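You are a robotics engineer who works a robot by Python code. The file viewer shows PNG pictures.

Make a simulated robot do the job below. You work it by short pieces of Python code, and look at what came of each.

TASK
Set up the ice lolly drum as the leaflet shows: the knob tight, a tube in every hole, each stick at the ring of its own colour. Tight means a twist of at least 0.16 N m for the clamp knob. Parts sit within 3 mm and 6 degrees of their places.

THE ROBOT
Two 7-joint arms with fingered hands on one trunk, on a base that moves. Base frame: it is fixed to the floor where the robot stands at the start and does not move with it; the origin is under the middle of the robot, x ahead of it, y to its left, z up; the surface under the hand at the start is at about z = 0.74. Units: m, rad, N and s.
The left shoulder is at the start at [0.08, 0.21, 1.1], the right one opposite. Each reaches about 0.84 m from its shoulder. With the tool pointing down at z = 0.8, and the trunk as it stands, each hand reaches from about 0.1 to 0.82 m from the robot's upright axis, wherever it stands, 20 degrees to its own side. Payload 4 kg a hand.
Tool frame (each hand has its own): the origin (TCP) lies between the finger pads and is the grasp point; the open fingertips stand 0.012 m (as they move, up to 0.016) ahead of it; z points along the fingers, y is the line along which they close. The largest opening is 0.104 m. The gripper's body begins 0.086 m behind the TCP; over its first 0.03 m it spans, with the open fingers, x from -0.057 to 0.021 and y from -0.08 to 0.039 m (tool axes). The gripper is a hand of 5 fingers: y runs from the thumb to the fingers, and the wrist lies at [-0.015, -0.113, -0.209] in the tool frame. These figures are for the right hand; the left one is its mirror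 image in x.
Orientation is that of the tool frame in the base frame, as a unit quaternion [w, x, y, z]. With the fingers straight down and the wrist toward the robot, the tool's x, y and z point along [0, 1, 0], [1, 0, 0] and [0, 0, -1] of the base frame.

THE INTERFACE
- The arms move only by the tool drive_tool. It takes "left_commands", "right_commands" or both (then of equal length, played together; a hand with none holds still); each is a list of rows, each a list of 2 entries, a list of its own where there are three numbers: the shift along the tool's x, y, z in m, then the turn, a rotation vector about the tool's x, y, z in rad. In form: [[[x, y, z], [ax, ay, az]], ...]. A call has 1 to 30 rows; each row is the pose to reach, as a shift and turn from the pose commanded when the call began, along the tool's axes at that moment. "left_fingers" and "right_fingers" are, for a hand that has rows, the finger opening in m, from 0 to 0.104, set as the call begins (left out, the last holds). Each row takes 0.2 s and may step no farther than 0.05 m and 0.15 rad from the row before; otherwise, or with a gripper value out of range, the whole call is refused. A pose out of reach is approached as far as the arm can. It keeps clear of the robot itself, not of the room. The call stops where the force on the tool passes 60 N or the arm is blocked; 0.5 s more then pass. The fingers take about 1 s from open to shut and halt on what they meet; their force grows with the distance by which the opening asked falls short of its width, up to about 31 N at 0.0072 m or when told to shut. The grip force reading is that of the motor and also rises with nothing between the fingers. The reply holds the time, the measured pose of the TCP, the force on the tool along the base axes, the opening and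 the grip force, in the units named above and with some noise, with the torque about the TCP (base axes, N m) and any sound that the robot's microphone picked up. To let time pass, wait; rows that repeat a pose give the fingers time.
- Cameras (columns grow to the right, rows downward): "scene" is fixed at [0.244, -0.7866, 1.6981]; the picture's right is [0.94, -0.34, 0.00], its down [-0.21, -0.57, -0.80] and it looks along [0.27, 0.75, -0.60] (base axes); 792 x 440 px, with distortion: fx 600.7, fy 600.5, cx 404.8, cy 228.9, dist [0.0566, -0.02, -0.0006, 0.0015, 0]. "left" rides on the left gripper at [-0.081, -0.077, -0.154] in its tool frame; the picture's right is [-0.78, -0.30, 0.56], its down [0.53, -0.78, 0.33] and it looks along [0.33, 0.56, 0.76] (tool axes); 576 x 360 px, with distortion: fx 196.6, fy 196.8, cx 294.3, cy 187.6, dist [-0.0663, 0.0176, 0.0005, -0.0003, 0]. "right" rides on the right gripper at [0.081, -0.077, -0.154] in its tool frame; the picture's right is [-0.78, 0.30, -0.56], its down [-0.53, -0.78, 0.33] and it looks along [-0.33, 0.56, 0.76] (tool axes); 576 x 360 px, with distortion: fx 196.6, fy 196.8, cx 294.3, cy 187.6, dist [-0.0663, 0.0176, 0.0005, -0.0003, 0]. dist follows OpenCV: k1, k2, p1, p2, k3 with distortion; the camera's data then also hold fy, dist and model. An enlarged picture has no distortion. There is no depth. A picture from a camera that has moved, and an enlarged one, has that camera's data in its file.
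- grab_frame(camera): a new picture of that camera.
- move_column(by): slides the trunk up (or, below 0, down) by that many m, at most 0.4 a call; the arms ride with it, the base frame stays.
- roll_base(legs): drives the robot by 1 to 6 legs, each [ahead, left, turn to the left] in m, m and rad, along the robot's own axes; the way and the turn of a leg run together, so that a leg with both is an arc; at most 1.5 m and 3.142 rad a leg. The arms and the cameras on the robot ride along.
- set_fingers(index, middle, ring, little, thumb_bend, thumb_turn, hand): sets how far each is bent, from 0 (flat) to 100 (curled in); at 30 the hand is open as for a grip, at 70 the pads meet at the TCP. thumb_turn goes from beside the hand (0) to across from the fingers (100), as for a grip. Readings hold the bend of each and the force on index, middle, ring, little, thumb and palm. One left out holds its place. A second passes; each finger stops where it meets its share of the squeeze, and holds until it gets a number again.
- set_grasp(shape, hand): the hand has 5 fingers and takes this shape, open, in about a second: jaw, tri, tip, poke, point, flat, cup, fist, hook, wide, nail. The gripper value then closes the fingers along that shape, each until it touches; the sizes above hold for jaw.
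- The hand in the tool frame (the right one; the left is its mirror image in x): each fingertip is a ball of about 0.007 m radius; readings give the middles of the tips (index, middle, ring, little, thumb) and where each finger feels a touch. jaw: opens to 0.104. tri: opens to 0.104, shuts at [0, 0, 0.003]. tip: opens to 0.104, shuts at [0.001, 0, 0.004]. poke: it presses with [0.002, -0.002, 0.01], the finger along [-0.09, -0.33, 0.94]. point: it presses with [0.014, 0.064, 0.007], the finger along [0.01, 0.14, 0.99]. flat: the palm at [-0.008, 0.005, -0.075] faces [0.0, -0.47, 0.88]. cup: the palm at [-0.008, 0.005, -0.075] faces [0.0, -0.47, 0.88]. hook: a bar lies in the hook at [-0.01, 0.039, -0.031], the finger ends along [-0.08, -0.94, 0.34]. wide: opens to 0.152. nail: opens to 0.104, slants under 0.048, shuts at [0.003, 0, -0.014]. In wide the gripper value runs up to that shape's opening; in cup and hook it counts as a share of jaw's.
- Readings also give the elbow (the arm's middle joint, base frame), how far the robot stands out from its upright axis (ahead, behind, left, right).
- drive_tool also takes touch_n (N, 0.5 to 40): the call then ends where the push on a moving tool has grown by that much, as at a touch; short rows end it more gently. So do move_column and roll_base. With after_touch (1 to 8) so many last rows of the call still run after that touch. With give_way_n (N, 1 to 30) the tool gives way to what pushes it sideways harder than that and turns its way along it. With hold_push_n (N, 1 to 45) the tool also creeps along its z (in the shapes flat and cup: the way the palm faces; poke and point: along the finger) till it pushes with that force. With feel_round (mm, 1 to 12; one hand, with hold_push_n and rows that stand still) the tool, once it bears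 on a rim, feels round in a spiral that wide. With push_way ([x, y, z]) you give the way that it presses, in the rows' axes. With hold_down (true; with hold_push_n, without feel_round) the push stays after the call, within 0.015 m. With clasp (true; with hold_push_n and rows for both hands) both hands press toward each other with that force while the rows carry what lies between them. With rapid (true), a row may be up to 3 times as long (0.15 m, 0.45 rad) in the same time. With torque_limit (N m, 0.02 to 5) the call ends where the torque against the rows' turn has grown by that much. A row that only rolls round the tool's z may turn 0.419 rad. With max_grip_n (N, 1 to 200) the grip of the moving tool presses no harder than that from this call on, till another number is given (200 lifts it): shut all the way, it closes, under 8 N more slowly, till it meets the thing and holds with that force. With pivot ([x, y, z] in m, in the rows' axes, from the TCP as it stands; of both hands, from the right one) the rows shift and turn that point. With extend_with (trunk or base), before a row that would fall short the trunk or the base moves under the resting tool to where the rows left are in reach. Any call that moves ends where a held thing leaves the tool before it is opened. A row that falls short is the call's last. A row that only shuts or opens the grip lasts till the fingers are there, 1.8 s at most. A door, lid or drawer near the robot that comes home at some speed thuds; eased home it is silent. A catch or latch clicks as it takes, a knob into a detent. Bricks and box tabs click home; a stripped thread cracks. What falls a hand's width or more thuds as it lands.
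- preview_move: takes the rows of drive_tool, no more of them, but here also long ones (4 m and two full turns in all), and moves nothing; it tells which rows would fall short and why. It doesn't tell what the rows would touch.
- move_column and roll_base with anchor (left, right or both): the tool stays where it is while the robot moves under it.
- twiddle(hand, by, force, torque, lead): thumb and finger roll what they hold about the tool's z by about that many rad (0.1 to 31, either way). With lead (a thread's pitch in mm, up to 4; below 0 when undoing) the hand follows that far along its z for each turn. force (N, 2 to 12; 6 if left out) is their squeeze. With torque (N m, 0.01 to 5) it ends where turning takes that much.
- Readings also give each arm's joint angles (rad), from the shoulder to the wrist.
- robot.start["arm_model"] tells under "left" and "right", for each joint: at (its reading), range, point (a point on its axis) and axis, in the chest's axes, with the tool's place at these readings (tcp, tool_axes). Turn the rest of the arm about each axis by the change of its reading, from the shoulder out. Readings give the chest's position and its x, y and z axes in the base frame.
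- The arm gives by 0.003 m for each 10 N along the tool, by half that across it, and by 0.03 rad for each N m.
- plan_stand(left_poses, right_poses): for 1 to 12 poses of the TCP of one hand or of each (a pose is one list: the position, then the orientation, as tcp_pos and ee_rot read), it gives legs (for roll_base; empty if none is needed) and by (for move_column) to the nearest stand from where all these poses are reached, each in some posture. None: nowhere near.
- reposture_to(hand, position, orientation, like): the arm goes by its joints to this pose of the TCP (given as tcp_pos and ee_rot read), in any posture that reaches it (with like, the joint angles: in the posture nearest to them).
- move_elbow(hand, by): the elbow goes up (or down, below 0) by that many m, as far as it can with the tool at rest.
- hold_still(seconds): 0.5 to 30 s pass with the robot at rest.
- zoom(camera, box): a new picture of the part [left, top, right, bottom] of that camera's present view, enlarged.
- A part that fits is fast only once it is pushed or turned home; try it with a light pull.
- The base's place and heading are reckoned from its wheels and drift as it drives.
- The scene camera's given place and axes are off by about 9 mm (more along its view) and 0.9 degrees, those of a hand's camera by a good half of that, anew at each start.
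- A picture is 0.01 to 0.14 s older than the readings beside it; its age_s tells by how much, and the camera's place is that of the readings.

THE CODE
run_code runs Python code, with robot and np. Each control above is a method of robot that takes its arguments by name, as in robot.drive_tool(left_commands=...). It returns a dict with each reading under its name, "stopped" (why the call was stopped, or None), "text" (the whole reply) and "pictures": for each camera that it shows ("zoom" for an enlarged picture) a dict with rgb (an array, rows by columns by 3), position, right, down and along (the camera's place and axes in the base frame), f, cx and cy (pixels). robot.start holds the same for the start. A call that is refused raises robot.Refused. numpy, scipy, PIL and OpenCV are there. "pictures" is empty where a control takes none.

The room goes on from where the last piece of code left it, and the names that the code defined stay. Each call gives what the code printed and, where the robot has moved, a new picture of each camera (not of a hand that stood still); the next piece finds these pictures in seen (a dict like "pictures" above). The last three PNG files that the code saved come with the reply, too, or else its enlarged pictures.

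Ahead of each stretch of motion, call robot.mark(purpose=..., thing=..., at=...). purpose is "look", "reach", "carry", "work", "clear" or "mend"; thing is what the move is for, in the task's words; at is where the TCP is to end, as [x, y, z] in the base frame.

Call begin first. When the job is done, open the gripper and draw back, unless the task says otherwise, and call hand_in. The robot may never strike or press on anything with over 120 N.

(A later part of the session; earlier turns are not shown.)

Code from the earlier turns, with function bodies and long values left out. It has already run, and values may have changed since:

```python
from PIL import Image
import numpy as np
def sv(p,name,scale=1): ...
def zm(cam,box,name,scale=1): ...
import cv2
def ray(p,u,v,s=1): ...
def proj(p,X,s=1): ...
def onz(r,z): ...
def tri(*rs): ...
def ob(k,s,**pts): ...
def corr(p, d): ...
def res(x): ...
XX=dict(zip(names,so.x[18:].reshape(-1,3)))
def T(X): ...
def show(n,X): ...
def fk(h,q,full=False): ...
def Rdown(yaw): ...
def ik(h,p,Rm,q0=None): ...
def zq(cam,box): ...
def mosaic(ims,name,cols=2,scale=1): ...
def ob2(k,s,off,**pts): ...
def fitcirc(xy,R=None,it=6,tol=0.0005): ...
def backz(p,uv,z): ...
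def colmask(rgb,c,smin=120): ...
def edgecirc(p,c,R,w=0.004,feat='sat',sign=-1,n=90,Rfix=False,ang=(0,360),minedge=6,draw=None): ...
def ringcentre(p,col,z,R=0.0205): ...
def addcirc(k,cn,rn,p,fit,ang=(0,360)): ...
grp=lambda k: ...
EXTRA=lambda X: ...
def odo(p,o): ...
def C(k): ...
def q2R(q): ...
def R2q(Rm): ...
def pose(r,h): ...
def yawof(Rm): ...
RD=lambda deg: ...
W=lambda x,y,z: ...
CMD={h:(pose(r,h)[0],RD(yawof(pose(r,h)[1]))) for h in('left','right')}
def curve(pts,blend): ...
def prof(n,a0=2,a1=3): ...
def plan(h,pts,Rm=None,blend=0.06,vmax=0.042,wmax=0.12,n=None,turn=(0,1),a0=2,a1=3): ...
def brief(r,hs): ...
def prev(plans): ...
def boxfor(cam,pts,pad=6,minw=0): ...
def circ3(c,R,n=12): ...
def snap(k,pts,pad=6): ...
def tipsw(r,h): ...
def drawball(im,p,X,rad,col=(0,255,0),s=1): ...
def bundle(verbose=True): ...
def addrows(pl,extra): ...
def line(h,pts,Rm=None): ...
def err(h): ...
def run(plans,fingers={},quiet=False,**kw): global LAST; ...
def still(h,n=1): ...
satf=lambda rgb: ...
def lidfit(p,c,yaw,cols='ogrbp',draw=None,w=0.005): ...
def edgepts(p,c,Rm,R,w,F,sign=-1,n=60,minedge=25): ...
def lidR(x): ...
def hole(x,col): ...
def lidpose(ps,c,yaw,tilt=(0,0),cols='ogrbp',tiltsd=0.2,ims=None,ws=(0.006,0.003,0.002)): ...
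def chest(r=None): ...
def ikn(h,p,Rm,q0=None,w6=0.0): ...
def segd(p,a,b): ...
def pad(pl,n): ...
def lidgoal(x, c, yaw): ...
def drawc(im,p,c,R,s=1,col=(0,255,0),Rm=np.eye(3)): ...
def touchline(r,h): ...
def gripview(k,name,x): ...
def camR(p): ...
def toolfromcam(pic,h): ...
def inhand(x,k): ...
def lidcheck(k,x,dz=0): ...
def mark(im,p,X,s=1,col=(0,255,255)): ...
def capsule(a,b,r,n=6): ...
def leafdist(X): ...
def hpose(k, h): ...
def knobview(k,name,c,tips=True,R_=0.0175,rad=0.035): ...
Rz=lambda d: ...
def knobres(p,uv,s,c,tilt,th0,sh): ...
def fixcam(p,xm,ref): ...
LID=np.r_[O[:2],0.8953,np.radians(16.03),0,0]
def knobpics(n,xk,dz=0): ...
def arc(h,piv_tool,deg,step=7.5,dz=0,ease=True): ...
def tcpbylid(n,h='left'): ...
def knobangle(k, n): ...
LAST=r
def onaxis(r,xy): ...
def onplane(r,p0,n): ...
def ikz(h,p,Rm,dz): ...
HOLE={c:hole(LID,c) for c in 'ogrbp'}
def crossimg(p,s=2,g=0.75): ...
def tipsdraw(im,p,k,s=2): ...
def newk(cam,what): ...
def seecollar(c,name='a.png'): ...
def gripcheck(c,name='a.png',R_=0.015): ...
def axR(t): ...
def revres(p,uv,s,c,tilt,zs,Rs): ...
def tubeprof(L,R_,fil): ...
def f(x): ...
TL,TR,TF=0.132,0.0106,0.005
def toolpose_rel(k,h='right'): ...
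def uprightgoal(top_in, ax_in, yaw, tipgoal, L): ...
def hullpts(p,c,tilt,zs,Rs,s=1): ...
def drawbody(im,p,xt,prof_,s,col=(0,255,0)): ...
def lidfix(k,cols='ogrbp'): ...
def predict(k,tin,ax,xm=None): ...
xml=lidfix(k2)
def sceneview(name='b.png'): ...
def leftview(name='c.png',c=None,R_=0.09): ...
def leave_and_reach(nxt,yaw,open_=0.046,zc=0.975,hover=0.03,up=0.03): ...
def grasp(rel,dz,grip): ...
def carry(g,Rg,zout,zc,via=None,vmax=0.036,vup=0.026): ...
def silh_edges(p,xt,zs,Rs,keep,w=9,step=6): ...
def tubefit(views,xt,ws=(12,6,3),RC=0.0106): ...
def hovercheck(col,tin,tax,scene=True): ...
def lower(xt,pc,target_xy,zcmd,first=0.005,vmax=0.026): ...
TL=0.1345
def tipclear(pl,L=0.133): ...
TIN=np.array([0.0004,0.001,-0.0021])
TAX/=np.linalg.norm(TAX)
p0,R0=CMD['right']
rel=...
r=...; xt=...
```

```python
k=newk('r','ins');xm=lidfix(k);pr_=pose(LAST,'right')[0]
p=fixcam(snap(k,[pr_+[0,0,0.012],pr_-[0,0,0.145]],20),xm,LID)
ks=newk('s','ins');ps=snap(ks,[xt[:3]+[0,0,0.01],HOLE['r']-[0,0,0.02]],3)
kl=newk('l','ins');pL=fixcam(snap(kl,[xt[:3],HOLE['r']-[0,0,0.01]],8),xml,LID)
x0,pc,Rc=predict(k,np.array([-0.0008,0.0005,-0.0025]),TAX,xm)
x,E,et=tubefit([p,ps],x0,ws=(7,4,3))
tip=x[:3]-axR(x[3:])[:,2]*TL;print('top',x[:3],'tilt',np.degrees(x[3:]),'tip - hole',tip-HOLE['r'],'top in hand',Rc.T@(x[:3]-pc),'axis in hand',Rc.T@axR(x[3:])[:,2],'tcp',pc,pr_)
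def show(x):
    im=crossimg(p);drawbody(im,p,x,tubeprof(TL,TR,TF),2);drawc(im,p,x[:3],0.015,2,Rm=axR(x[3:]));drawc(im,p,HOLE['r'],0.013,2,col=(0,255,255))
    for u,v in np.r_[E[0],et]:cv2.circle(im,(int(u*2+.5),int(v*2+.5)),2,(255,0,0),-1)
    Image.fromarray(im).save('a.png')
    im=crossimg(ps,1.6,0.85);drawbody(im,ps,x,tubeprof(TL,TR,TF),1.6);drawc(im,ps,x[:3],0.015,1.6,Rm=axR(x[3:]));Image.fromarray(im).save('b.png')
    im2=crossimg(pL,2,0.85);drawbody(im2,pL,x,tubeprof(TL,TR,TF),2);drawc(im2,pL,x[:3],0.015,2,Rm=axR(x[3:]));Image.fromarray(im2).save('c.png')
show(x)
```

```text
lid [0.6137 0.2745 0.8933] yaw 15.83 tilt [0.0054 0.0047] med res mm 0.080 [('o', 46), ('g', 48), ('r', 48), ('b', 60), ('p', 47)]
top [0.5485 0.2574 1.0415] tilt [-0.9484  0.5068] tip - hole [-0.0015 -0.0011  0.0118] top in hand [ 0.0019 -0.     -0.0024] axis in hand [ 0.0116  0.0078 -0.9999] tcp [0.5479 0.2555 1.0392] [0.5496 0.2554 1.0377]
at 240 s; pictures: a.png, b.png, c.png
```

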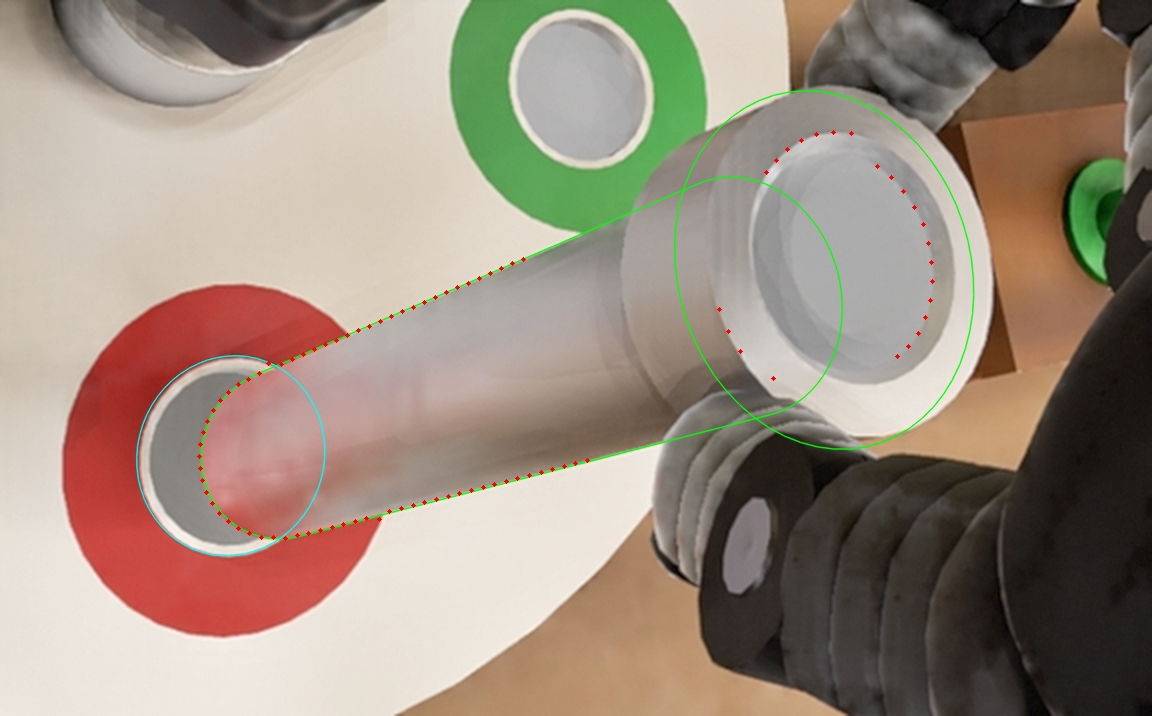

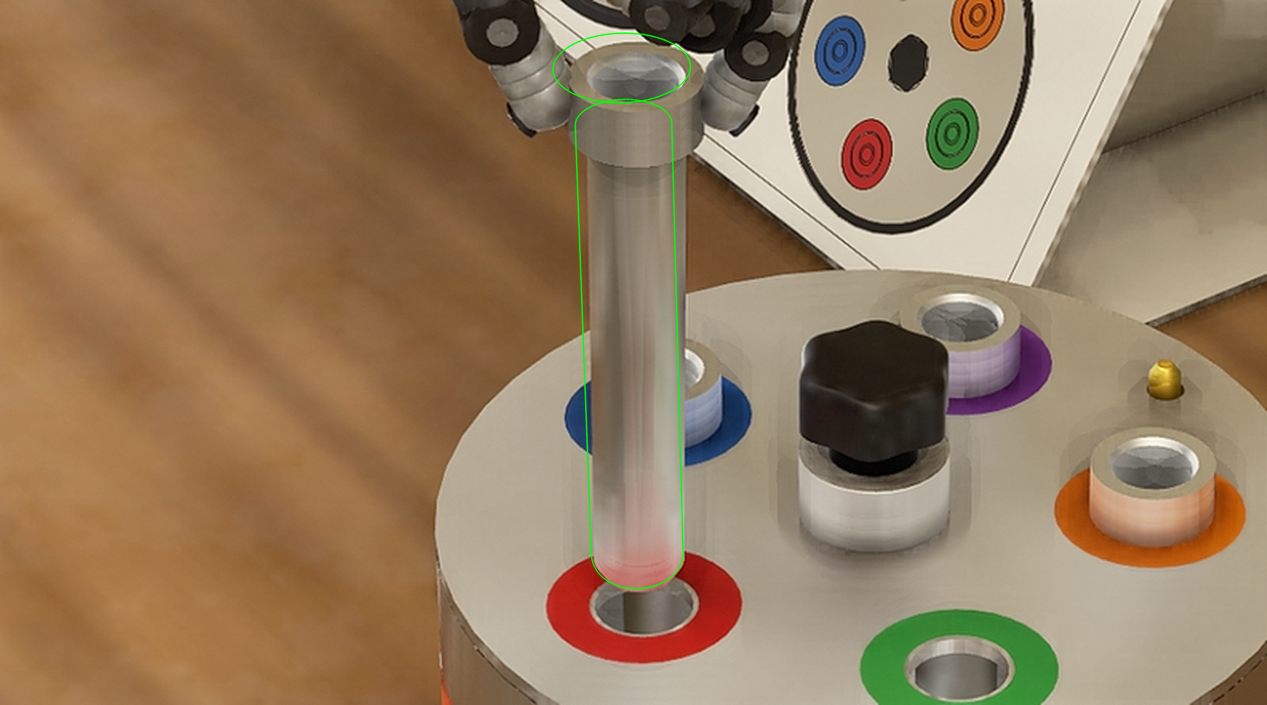

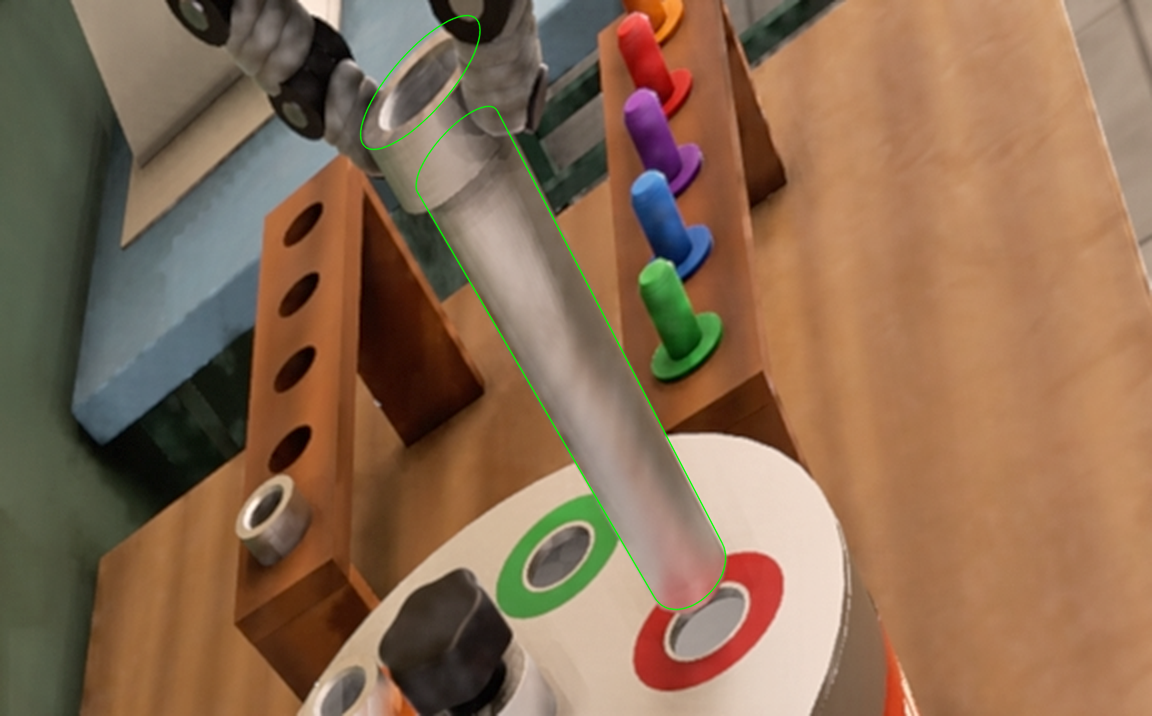

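```python
def closest(rays,w=None):
    A=np.zeros((3,3));b=np.zeros(3)
    for i,(o,d) in enumerate(rays):
        d=d/np.linalg.norm(d);M=(np.eye(3)-np.outer(d,d))*(1 if w is None else w[i]);A+=M;b+=M@o
    X=np.linalg.solve(A,b);return X,[np.linalg.norm(np.cross(X-o,d/np.linalg.norm(d))) for o,d in rays]
X,res=closest([ray(p,852,262,2),ray(ps,637,76,1.6),ray(pL,423,85,2)],[4,1,1]);print(X,res,Rc.T@(X-pc))
x0=np.r_[X,0,0];ax=X-tip;ax/=np.linalg.norm(ax);x0[3:]=[-ax[1],ax[0]]
x,E,et=tubefit([p,ps],x0,ws=(5,3,3))
tip=x[:3]-axR(x[3:])[:,2]*TL;print('top',x[:3],'tilt',np.degrees(x[3:]),'tip - hole',tip-HOLE['r'],'top in hand',Rc.T@(x[:3]-pc),'axis in hand',Rc.T@axR(x[3:])[:,2],'tcp',pc,pr_)
show(x)
```

```text
[0.5498 0.254  1.0399] [np.float64(0.0002947026421065649), np.float64(0.0014324053864511585), np.float64(0.0005464048444207604)] [-0.0008  0.0022 -0.0007]
top [0.5503 0.2538 1.0399] tilt [0.4408 1.2624] tip - hole [-0.0015 -0.0014  0.0102] top in hand [-0.0008  0.0028 -0.0007] axis in hand [-0.0071  0.0281 -0.9996] tcp [0.5479 0.2555 1.0392] [0.5496 0.2554 1.0377]
at 240 s; pictures: a.png, b.png, c.png
```

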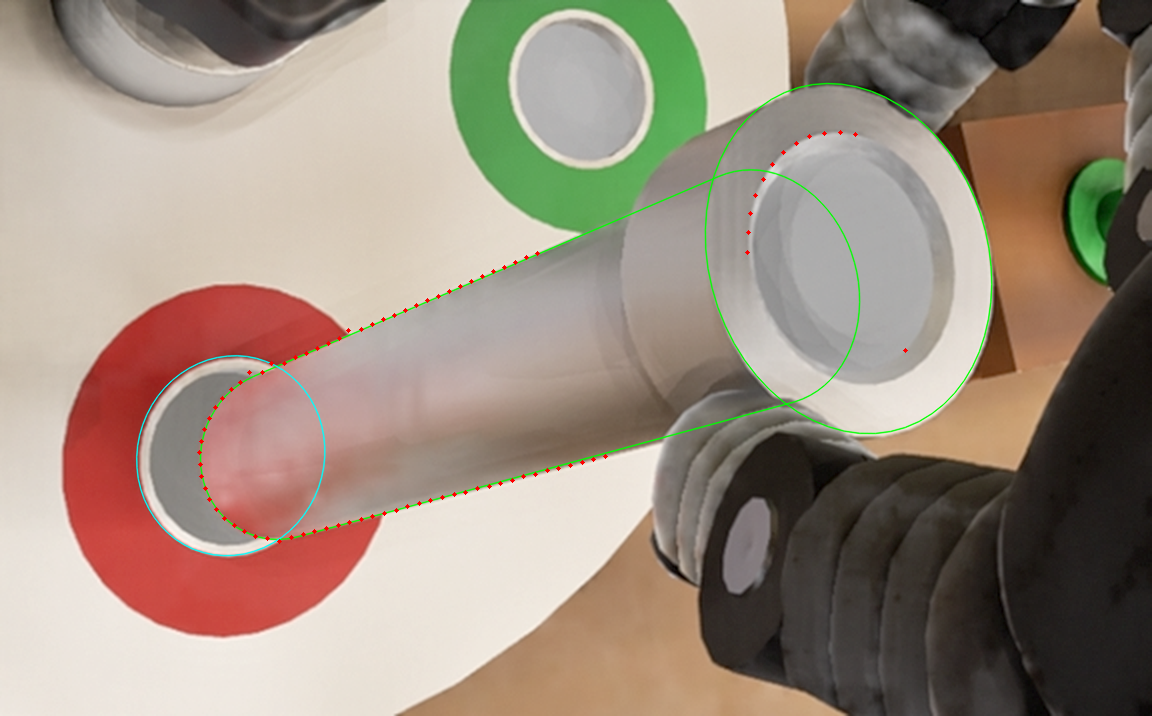

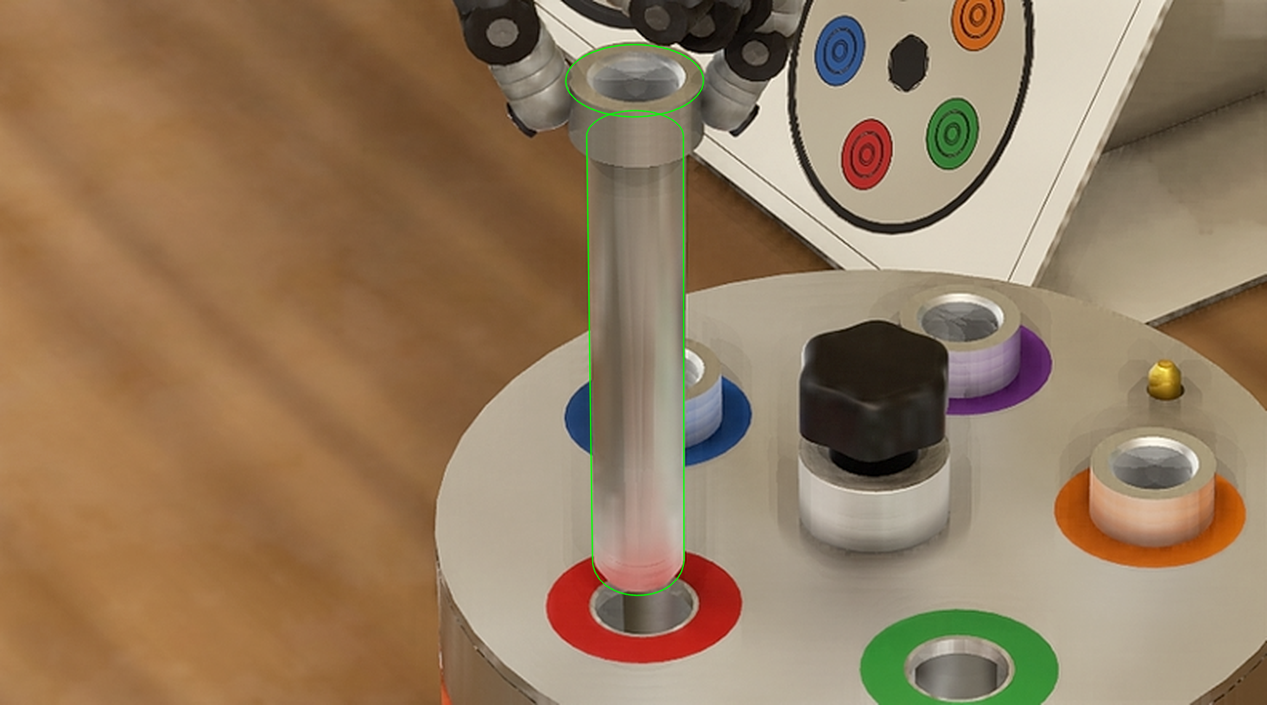

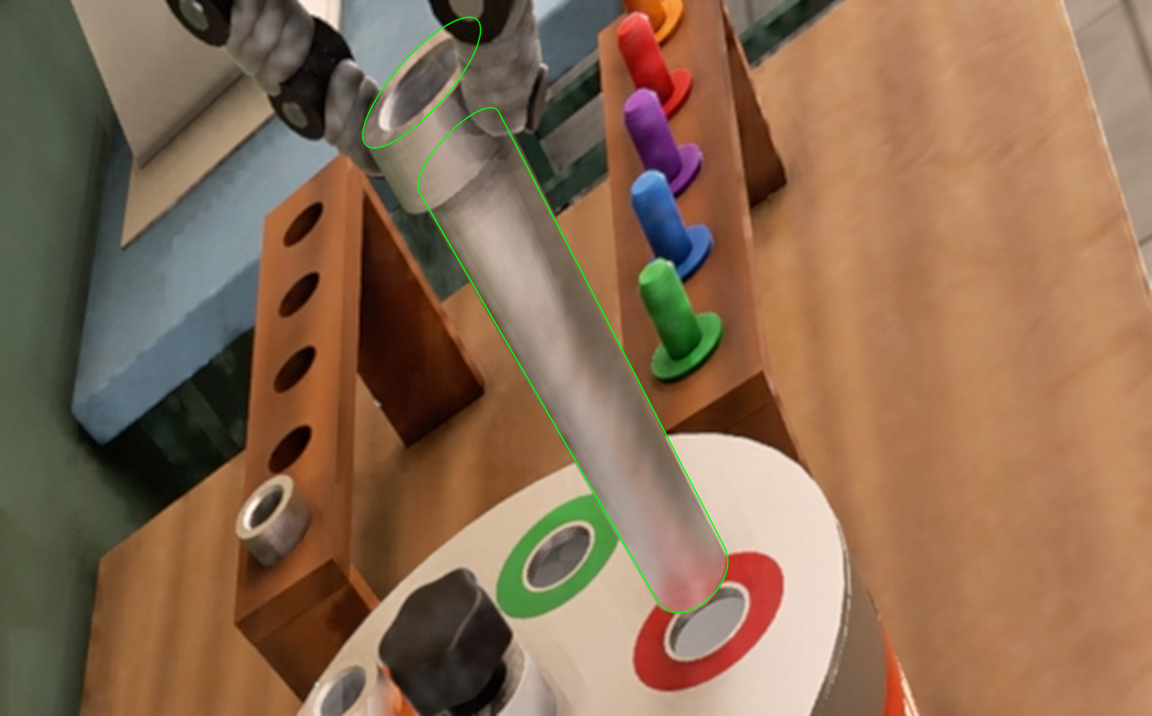

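```python
xt=x.copy()
r=lower(xt,pc,HOLE['r'],0.9066)
ps=sceneview('b.png');p=leftview('c.png')
```

```text
t 241.9 stopped None
right [0.5473 0.2567 0.906 ] yaw -19.21 z [ 0.0232 -0.0154 -0.9996] err [ 0.001  -0.0019 -0.0006] F [1.5, -0.8, 1.6] M [0.02, 0.03, 0.03] w 0.025 g 5.7 ff [6.0, 0.1, 0.1, 0.1, 6.0, 0.1]
  > right joints allow a turn about the tool's z of: [2.269, -2.269]
right_bend: [61.0, 100.0, 100.0, 100.0, 61.0, 100.0]
right_fingertips: [[0.0005, 0.0187, 0.0042], [-0.0087, -0.0021, -0.0589], [-0.0254, -0.0046, -0.0664], [-0.037, -0.0061, -0.0701], [-0.0008, -0.0175, 0.0035]]
right_touch: [[0.0003, 0.016, 0.0039], -, -, -, [-0.0003, -0.016, 0.0056]]
at 242 s; pictures: scene, right, b.png, c.png
```

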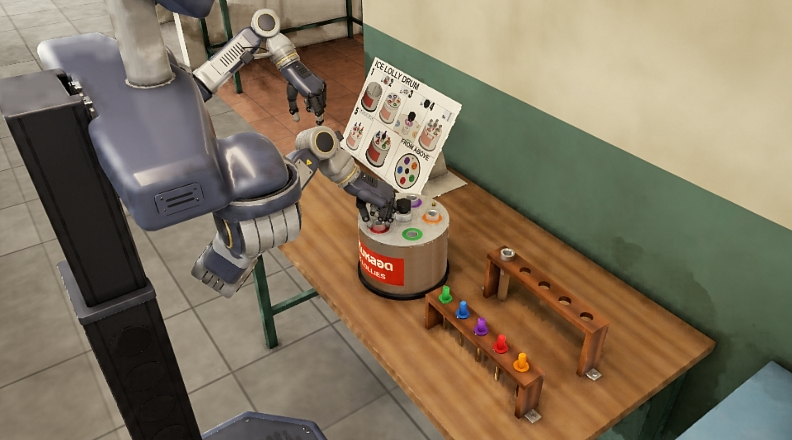

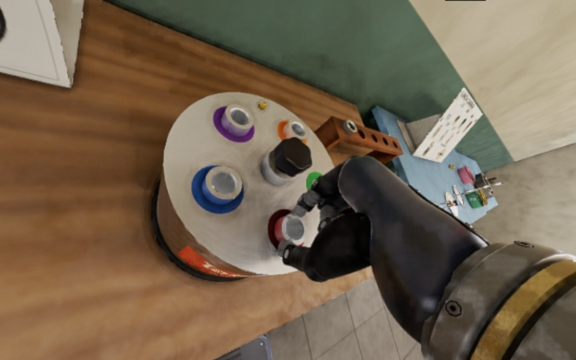

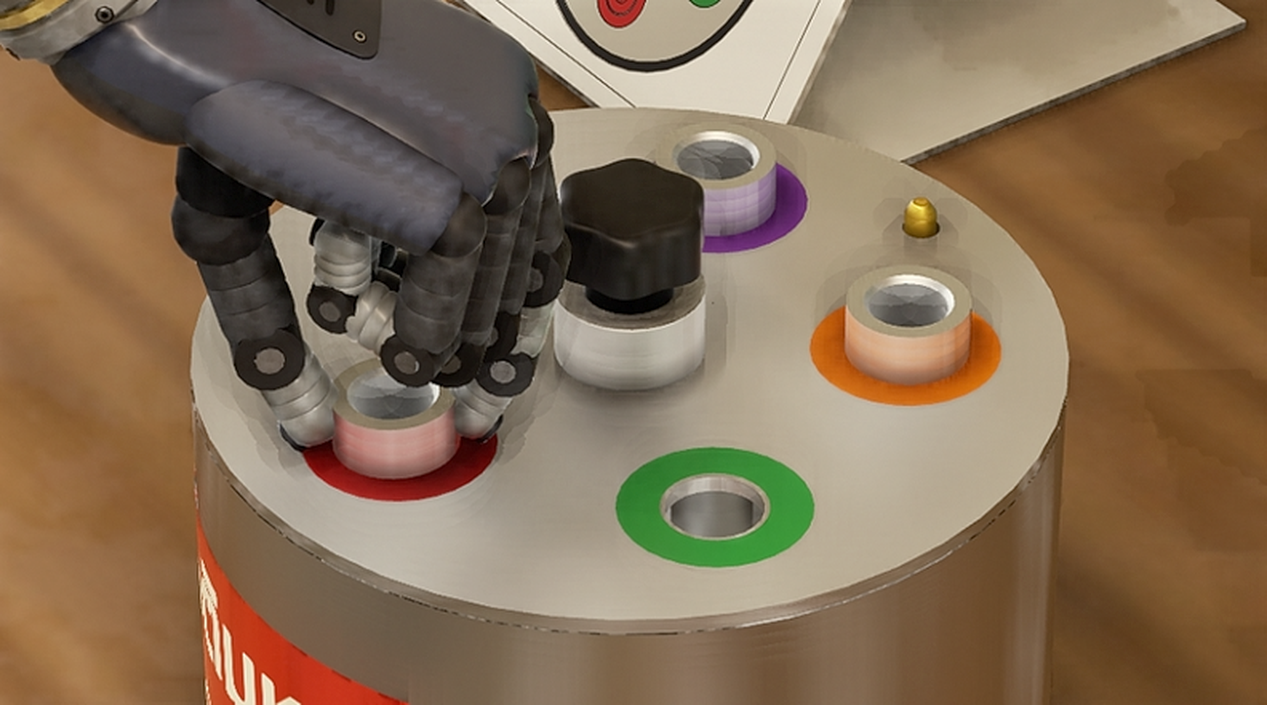

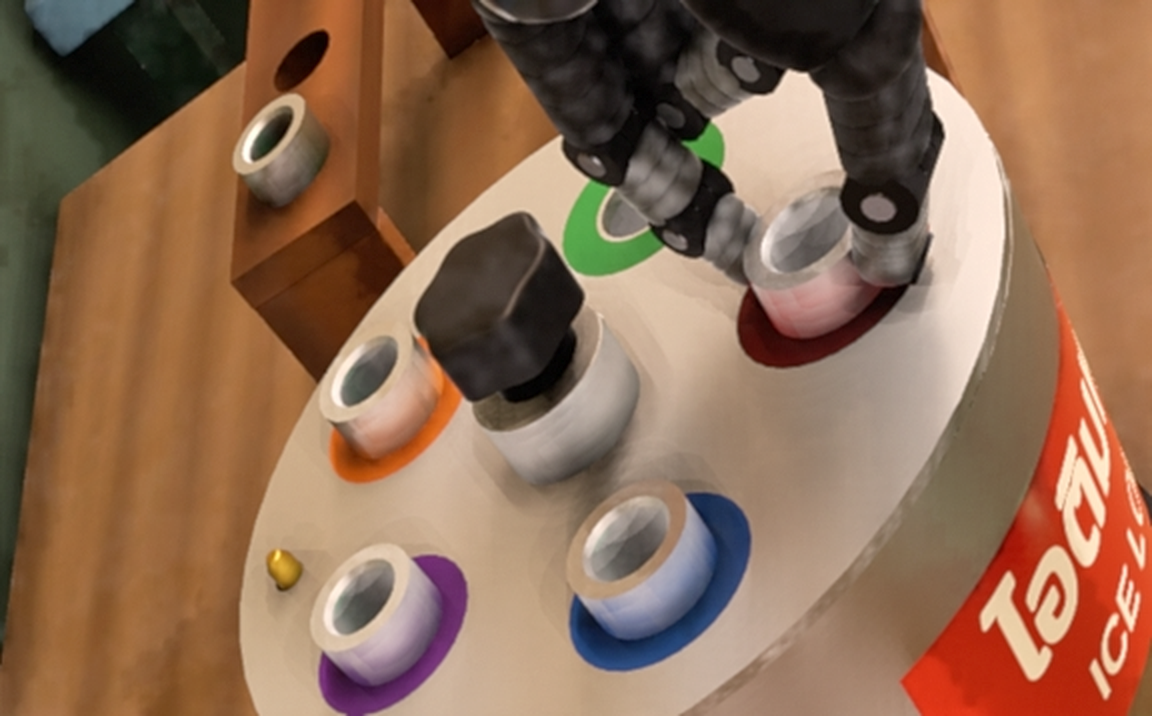

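```python
r=leave_and_reach(XX['t1'],10,open_=0.044,zc=0.992,up=0.045)
if r is not None:
    rel=seecollar(XX['t1'],'c.png');p=leftview('b.png')
```

```text
t 246.5 stopped None
right [0.7889 0.0958 0.9091] yaw 9.66 z [ 0.0002 -0.0028 -1.    ] err [-0.0005 -0.0005 -0.0007] F [-0.6, -0.6, -0.2] M [0.03, 0.0, 0.01] w 0.0448 g 0.1 ff [0.0, 0.0, 0.0, 0.0, 0.0, 0.0]
  > right joints allow a turn about the tool's z of: [1.92, -1.92]
collar (array([0.7902, 0.0965, 0.879 ]), np.float64(0.014973713812405507), np.float64(1.0)) cam tcp [0.7895 0.0951 0.9076] read [0.7889 0.0958 0.9091] rel [ 0.0007  0.0013 -0.0285]
at 247 s; pictures: scene, right, c.png, b.png
```

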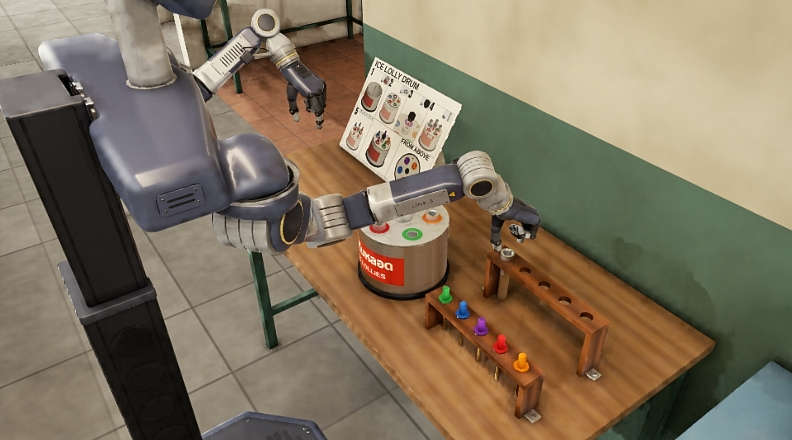

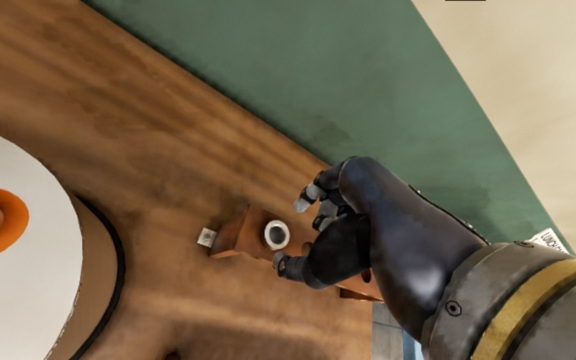

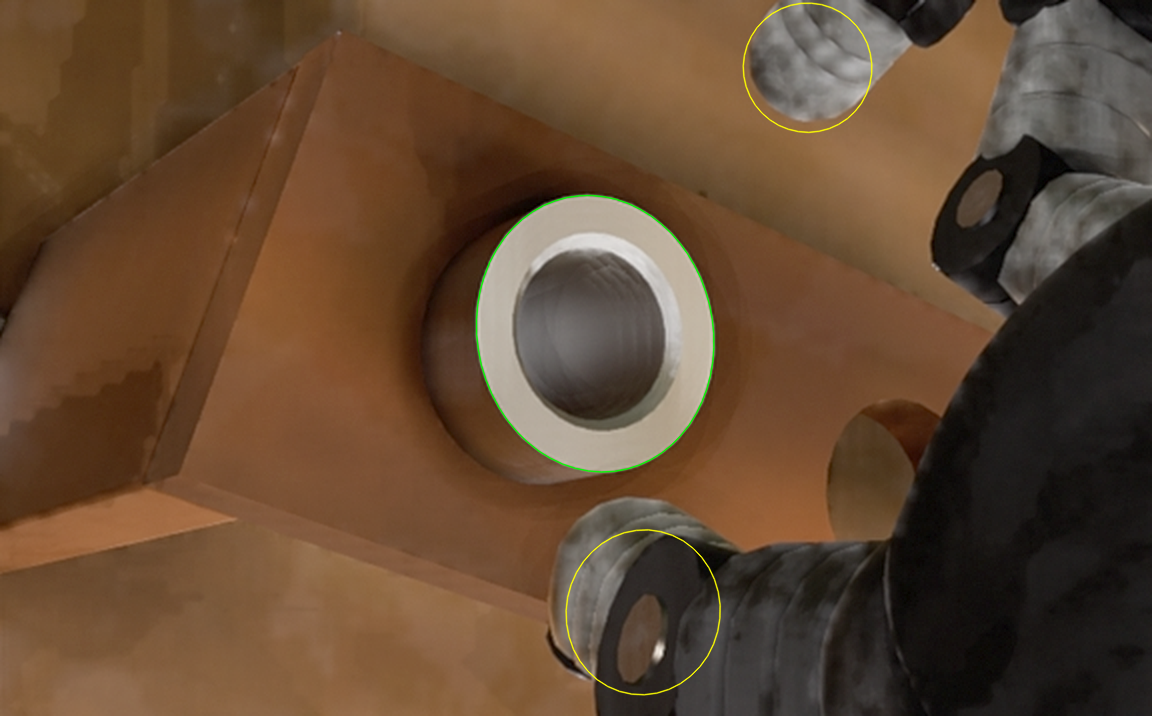

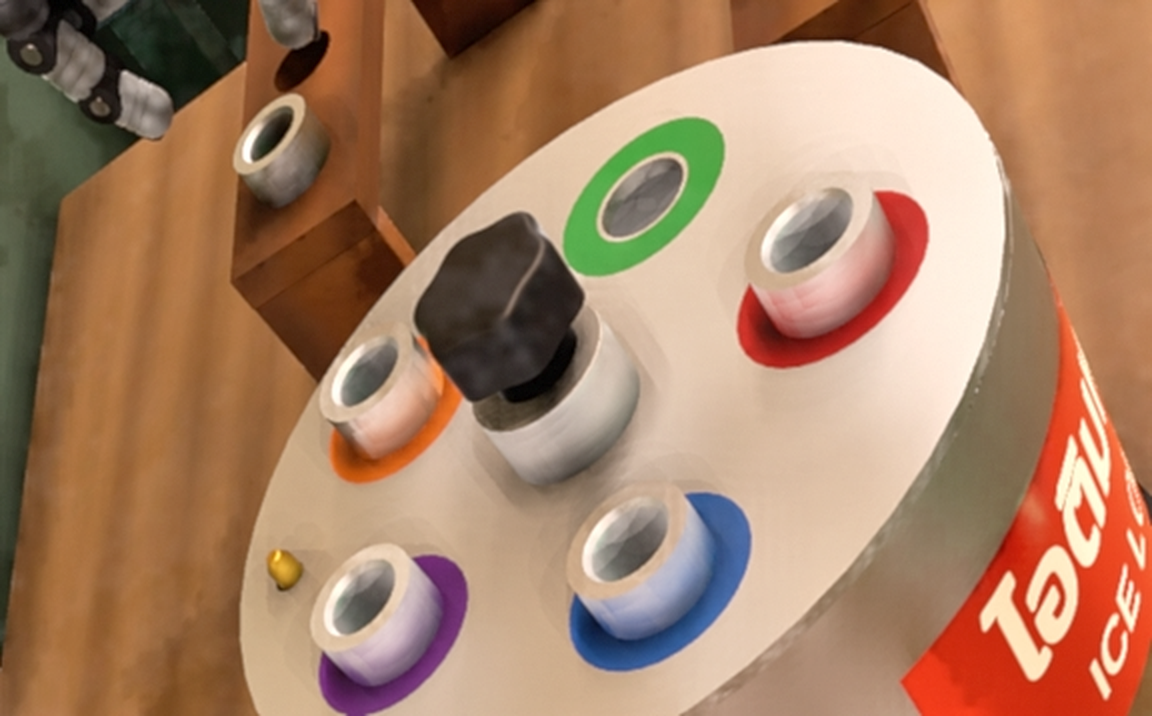

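```python
r=grasp(rel,-0.002,6)
if 0.022<r['right_gripper_width']<0.029:
    g,Rg=uprightgoal(TIN,TAX,14,HOLE['g']+[0,0,0.01],TL);print(g)
    r=carry(g,Rg,1.028,1.066)
    if r is not None and not r['stopped']:
        xt,pc,Rc=hovercheck('g',TIN,TAX)
```

```text
t 249.5 stopped None
right [0.7903 0.096  0.8795] yaw 9.66 z [ 0.0002 -0.0028 -1.    ] err [ 0.0002 -0.0017  0.0002] F [-1.0, -1.0, -0.2] M [0.01, 0.02, -0.02] w 0.0242 g 6.5 ff [5.0, 0.0, 0.0, 0.0, 5.8, 0.0]
  > right joints allow a turn about the tool's z of: [1.92, -1.92]
right_bend: [60.0, 96.0, 99.0, 100.0, 61.0, 100.0]
right_fingertips: [[0.0002, 0.0189, 0.0036], [-0.0076, -0.0038, -0.0527], [-0.0252, -0.0075, -0.0618], [-0.0349, -0.0077, -0.0667], [0.0, -0.0212, 0.0026]]
right_touch: [[0.0006, 0.0141, 0.0044], -, -, -, [-0.0001, -0.015, 0.0031]]
[0.6092 0.2078 1.0377]
t 253.1 stopped None
right [0.6102 0.2082 1.0358] yaw 13.81 z [ 0.0088 -0.0018 -1.    ] err [ 0.001   0.0004 -0.0019] F [0.7, -0.3, -0.8] M [0.01, -0.02, -0.03] w 0.0241 g 6.2 ff [5.4, 0.0, 0.0, 0.0, 5.4, 0.0]
  > right joints allow a turn about the tool's z of: [2.094, -1.92]
right_bend: [60.0, 100.0, 100.0, 100.0, 61.0, 100.0]
right_fingertips: [[0.0002, 0.0189, 0.0036], [-0.0089, -0.0028, -0.0594], [-0.0245, -0.0047, -0.0654], [-0.0371, -0.0056, -0.0709], [0.0003, -0.0198, 0.0028]]
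right_touch: [[0.0, 0.0145, 0.0042], -, -, -, [0.0004, -0.0147, 0.0028]]
lid [0.6136 0.2761 0.8947] yaw 15.92 tilt [-0.0151  0.0145] med res mm 0.127 [('o', 46), ('g', 47), ('r', 60), ('b', 60), ('p', 46)]
top [0.6098 0.207  1.0399] tilt [ 0.5234 -0.1138] tip - hole [ 0.     -0.0002  0.0101] top in hand [ 0.0003  0.0008 -0.0019] axis in hand [-0.0148  0.0075 -0.9999] tcp [0.6091 0.2066 1.038 ] [0.6102 0.2082 1.0358]
at 253 s; pictures: scene, right, a.png, b.png
```

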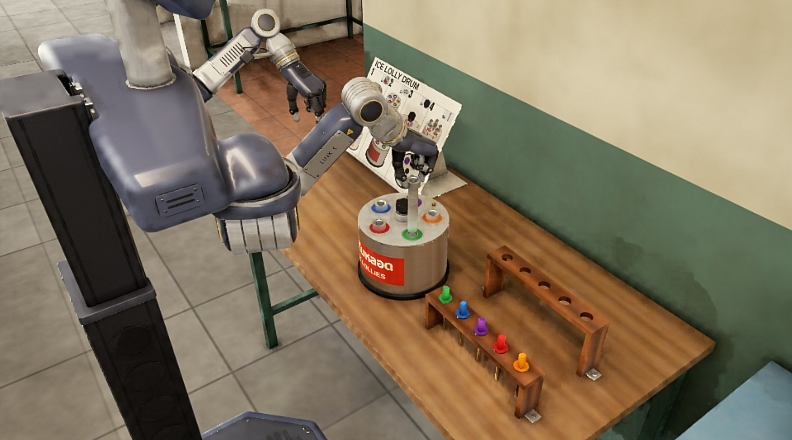

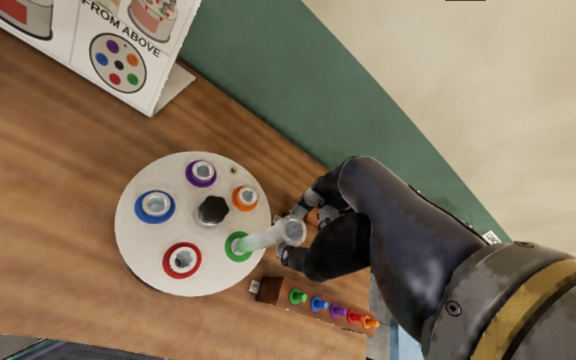

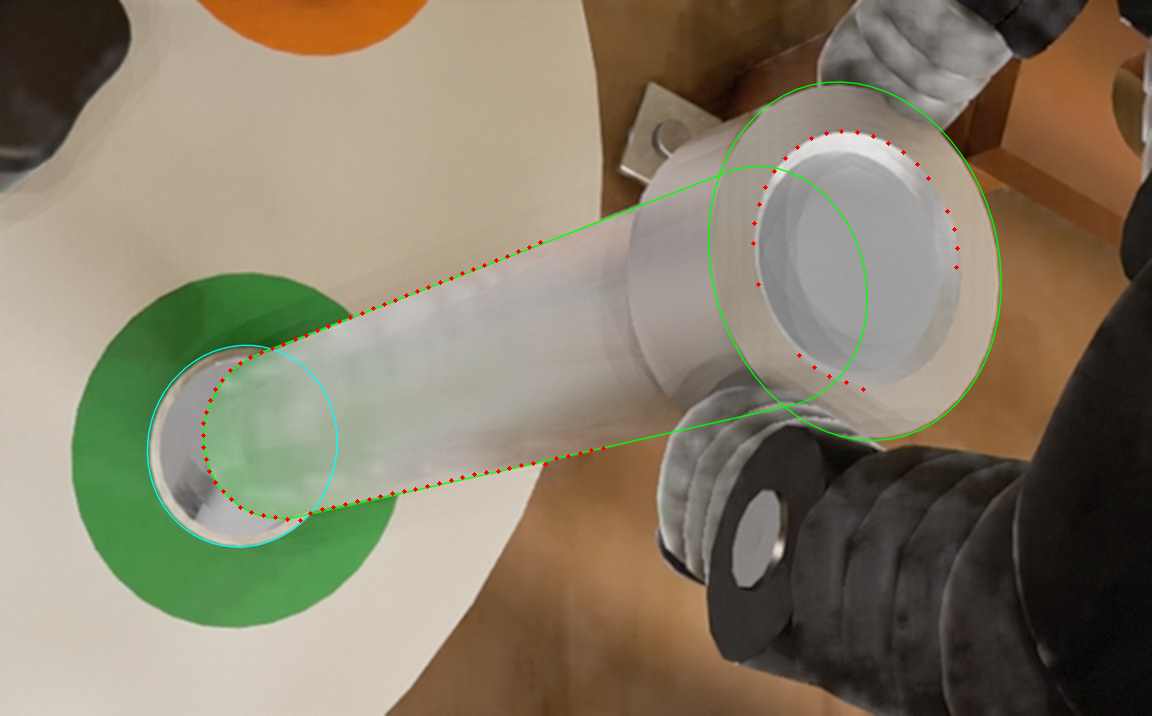

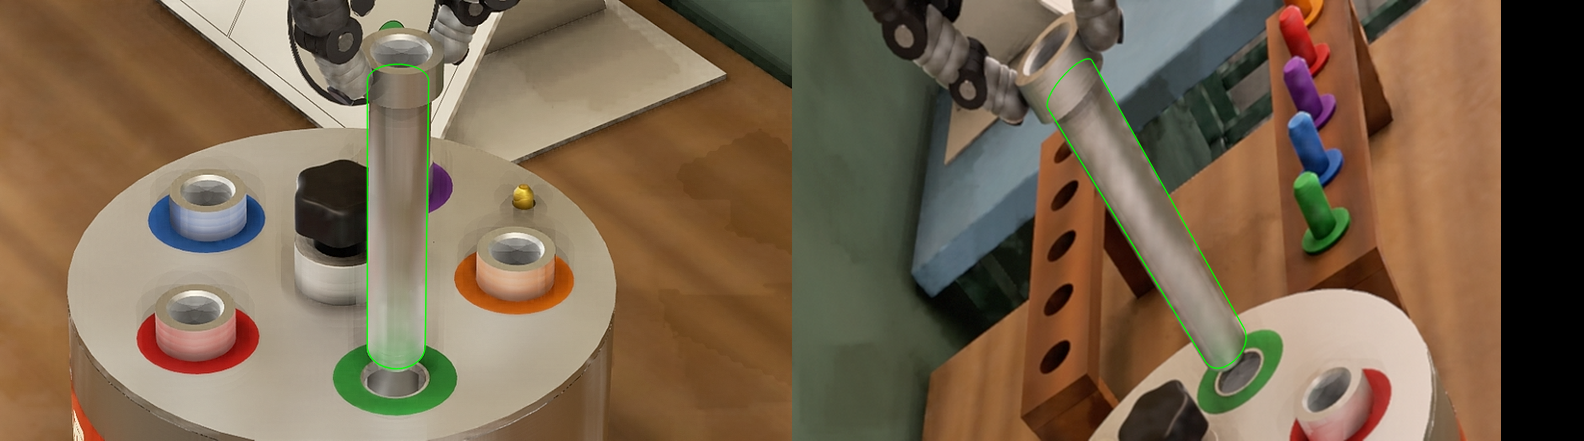

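```python
r=lower(xt,pc,HOLE['g'],0.9069)
ps=sceneview('b.png');p=leftview('c.png')
k=newk('s','sticks');ps=snap(k,[XX['sg']+[0,0,0.01],XX['so']-[0,0,0.13],XX['sg']-[0,0,0.13],XX['so']+[0,0,0.01]],8);Image.fromarray(crossimg(ps,1.6,0.85)).save('a.png')
```

```text
t 255.6 stopped None
right [0.6106 0.2084 0.9084] yaw 13.81 z [ 0.0038 -0.0081 -1.    ] err [ 0.0012 -0.0008  0.0015] F [0.2, -0.8, -0.2] M [0.01, 0.0, -0.02] w 0.0238 g 6.6 ff [5.2, 0.0, 0.0, 0.0, 5.7, 0.0]
  > right joints allow a turn about the tool's z of: [2.967, -1.571]
right_bend: [60.0, 100.0, 100.0, 100.0, 61.0, 100.0]
right_fingertips: [[0.0002, 0.0189, 0.0036], [-0.0089, -0.0028, -0.0594], [-0.0245, -0.0047, -0.0654], [-0.0371, -0.0056, -0.0709], [-0.0001, -0.021, 0.0031]]
right_touch: [[-0.0002, 0.0155, 0.0037], -, -, -, [-0.0003, -0.0145, 0.0021]]
at 256 s; pictures: scene, right, b.png, c.png, a.png
```

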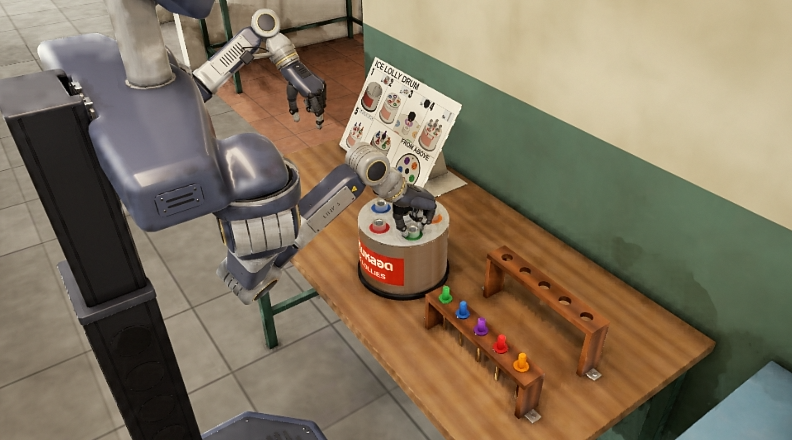

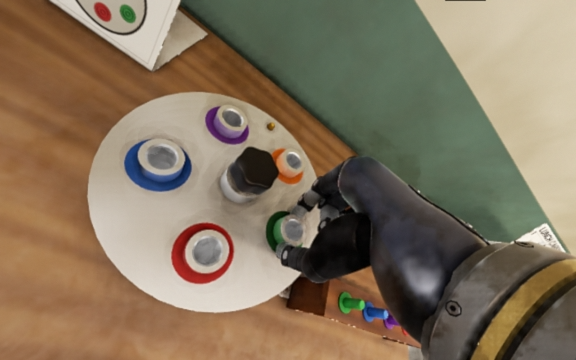

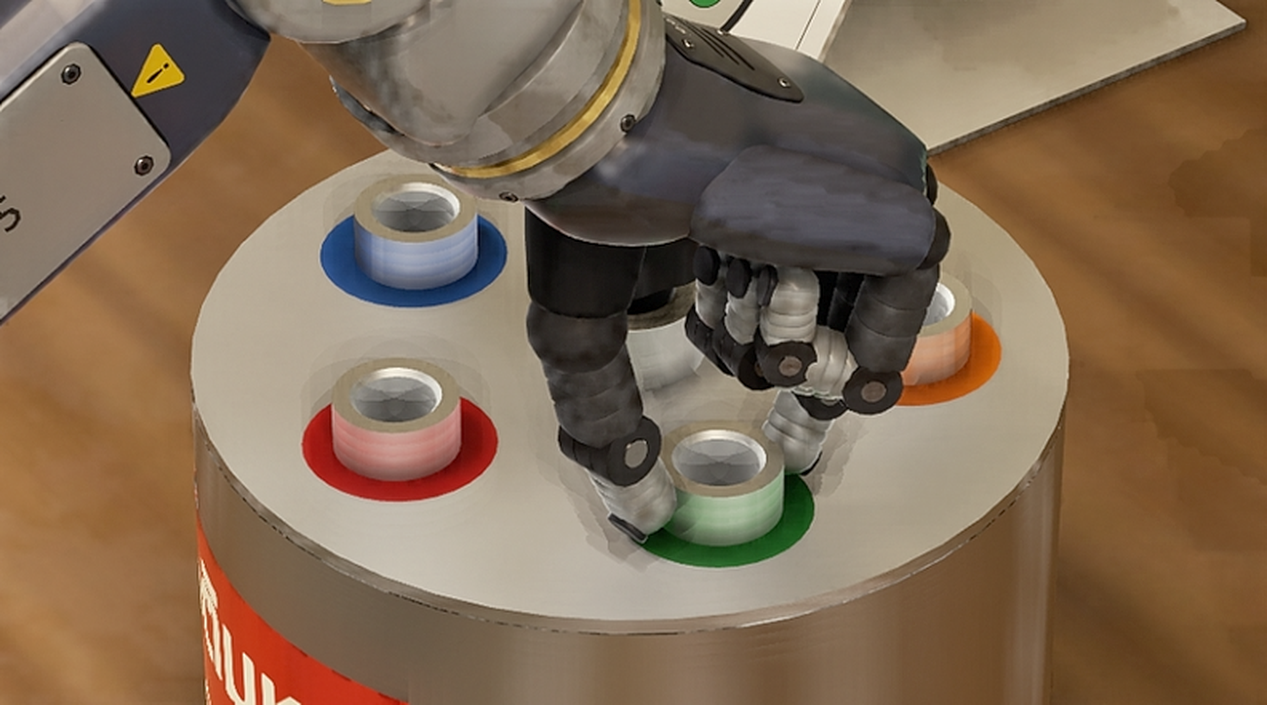

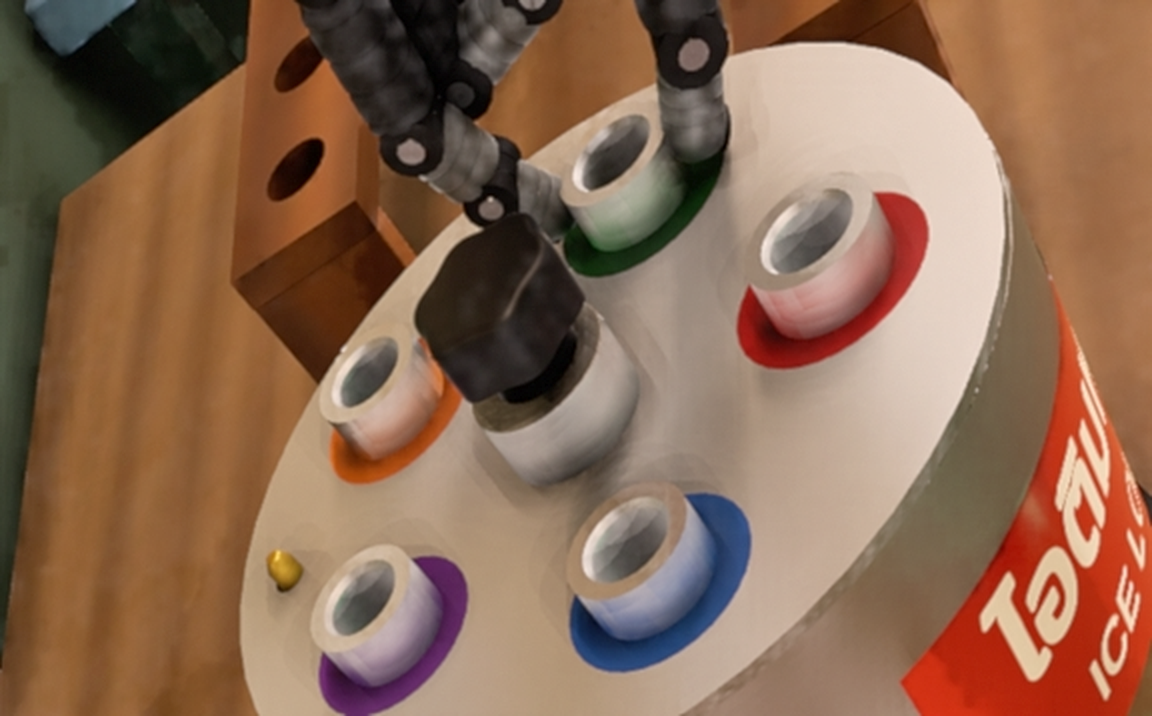

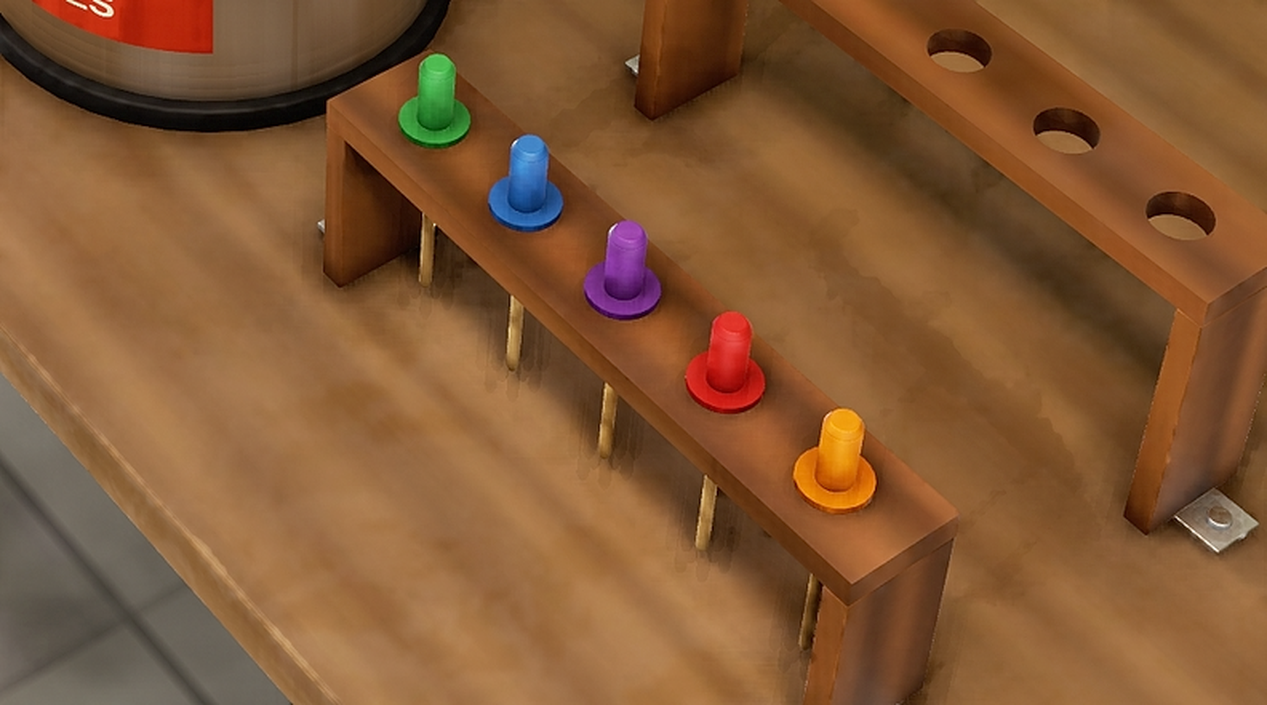

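```python
THING='tube';NEXTTHING='blue stick'
r=leave_and_reach(XX['sb'],14,open_=0.042,zc=0.975,up=0.035,hover=0.028)
THING='blue stick'
if r is not None:
    k=newk('r','stick');p=snap(k,np.r_[circ3(XX['sb'],0.03),circ3(XX['sb']-[0,0,0.03],0.03)]);im=crossimg(p);tipsdraw(im,p,k);drawc(im,p,XX['sb']-[0,0,0.0292],0.014,2);drawc(im,p,XX['sb'],0.007,2);Image.fromarray(im).save('a.png')
    p2=leftview('b.png')
```

```text
t 259.6 stopped None
right [ 0.6423 -0.0032  0.8954] yaw 13.97 z [-0.0016  0.0012 -1.    ] err [ 0.0022  0.0002 -0.0013] F [0.4, -0.6, -1.1] M [-0.01, 0.0, -0.01] w 0.0411 g 0.0 ff [0.1, 0.0, 0.0, 0.0, 0.0, 0.0]
  > right joints allow a turn about the tool's z of: [3.665, -0.698]
at 260 s; pictures: scene, right, a.png, b.png
```

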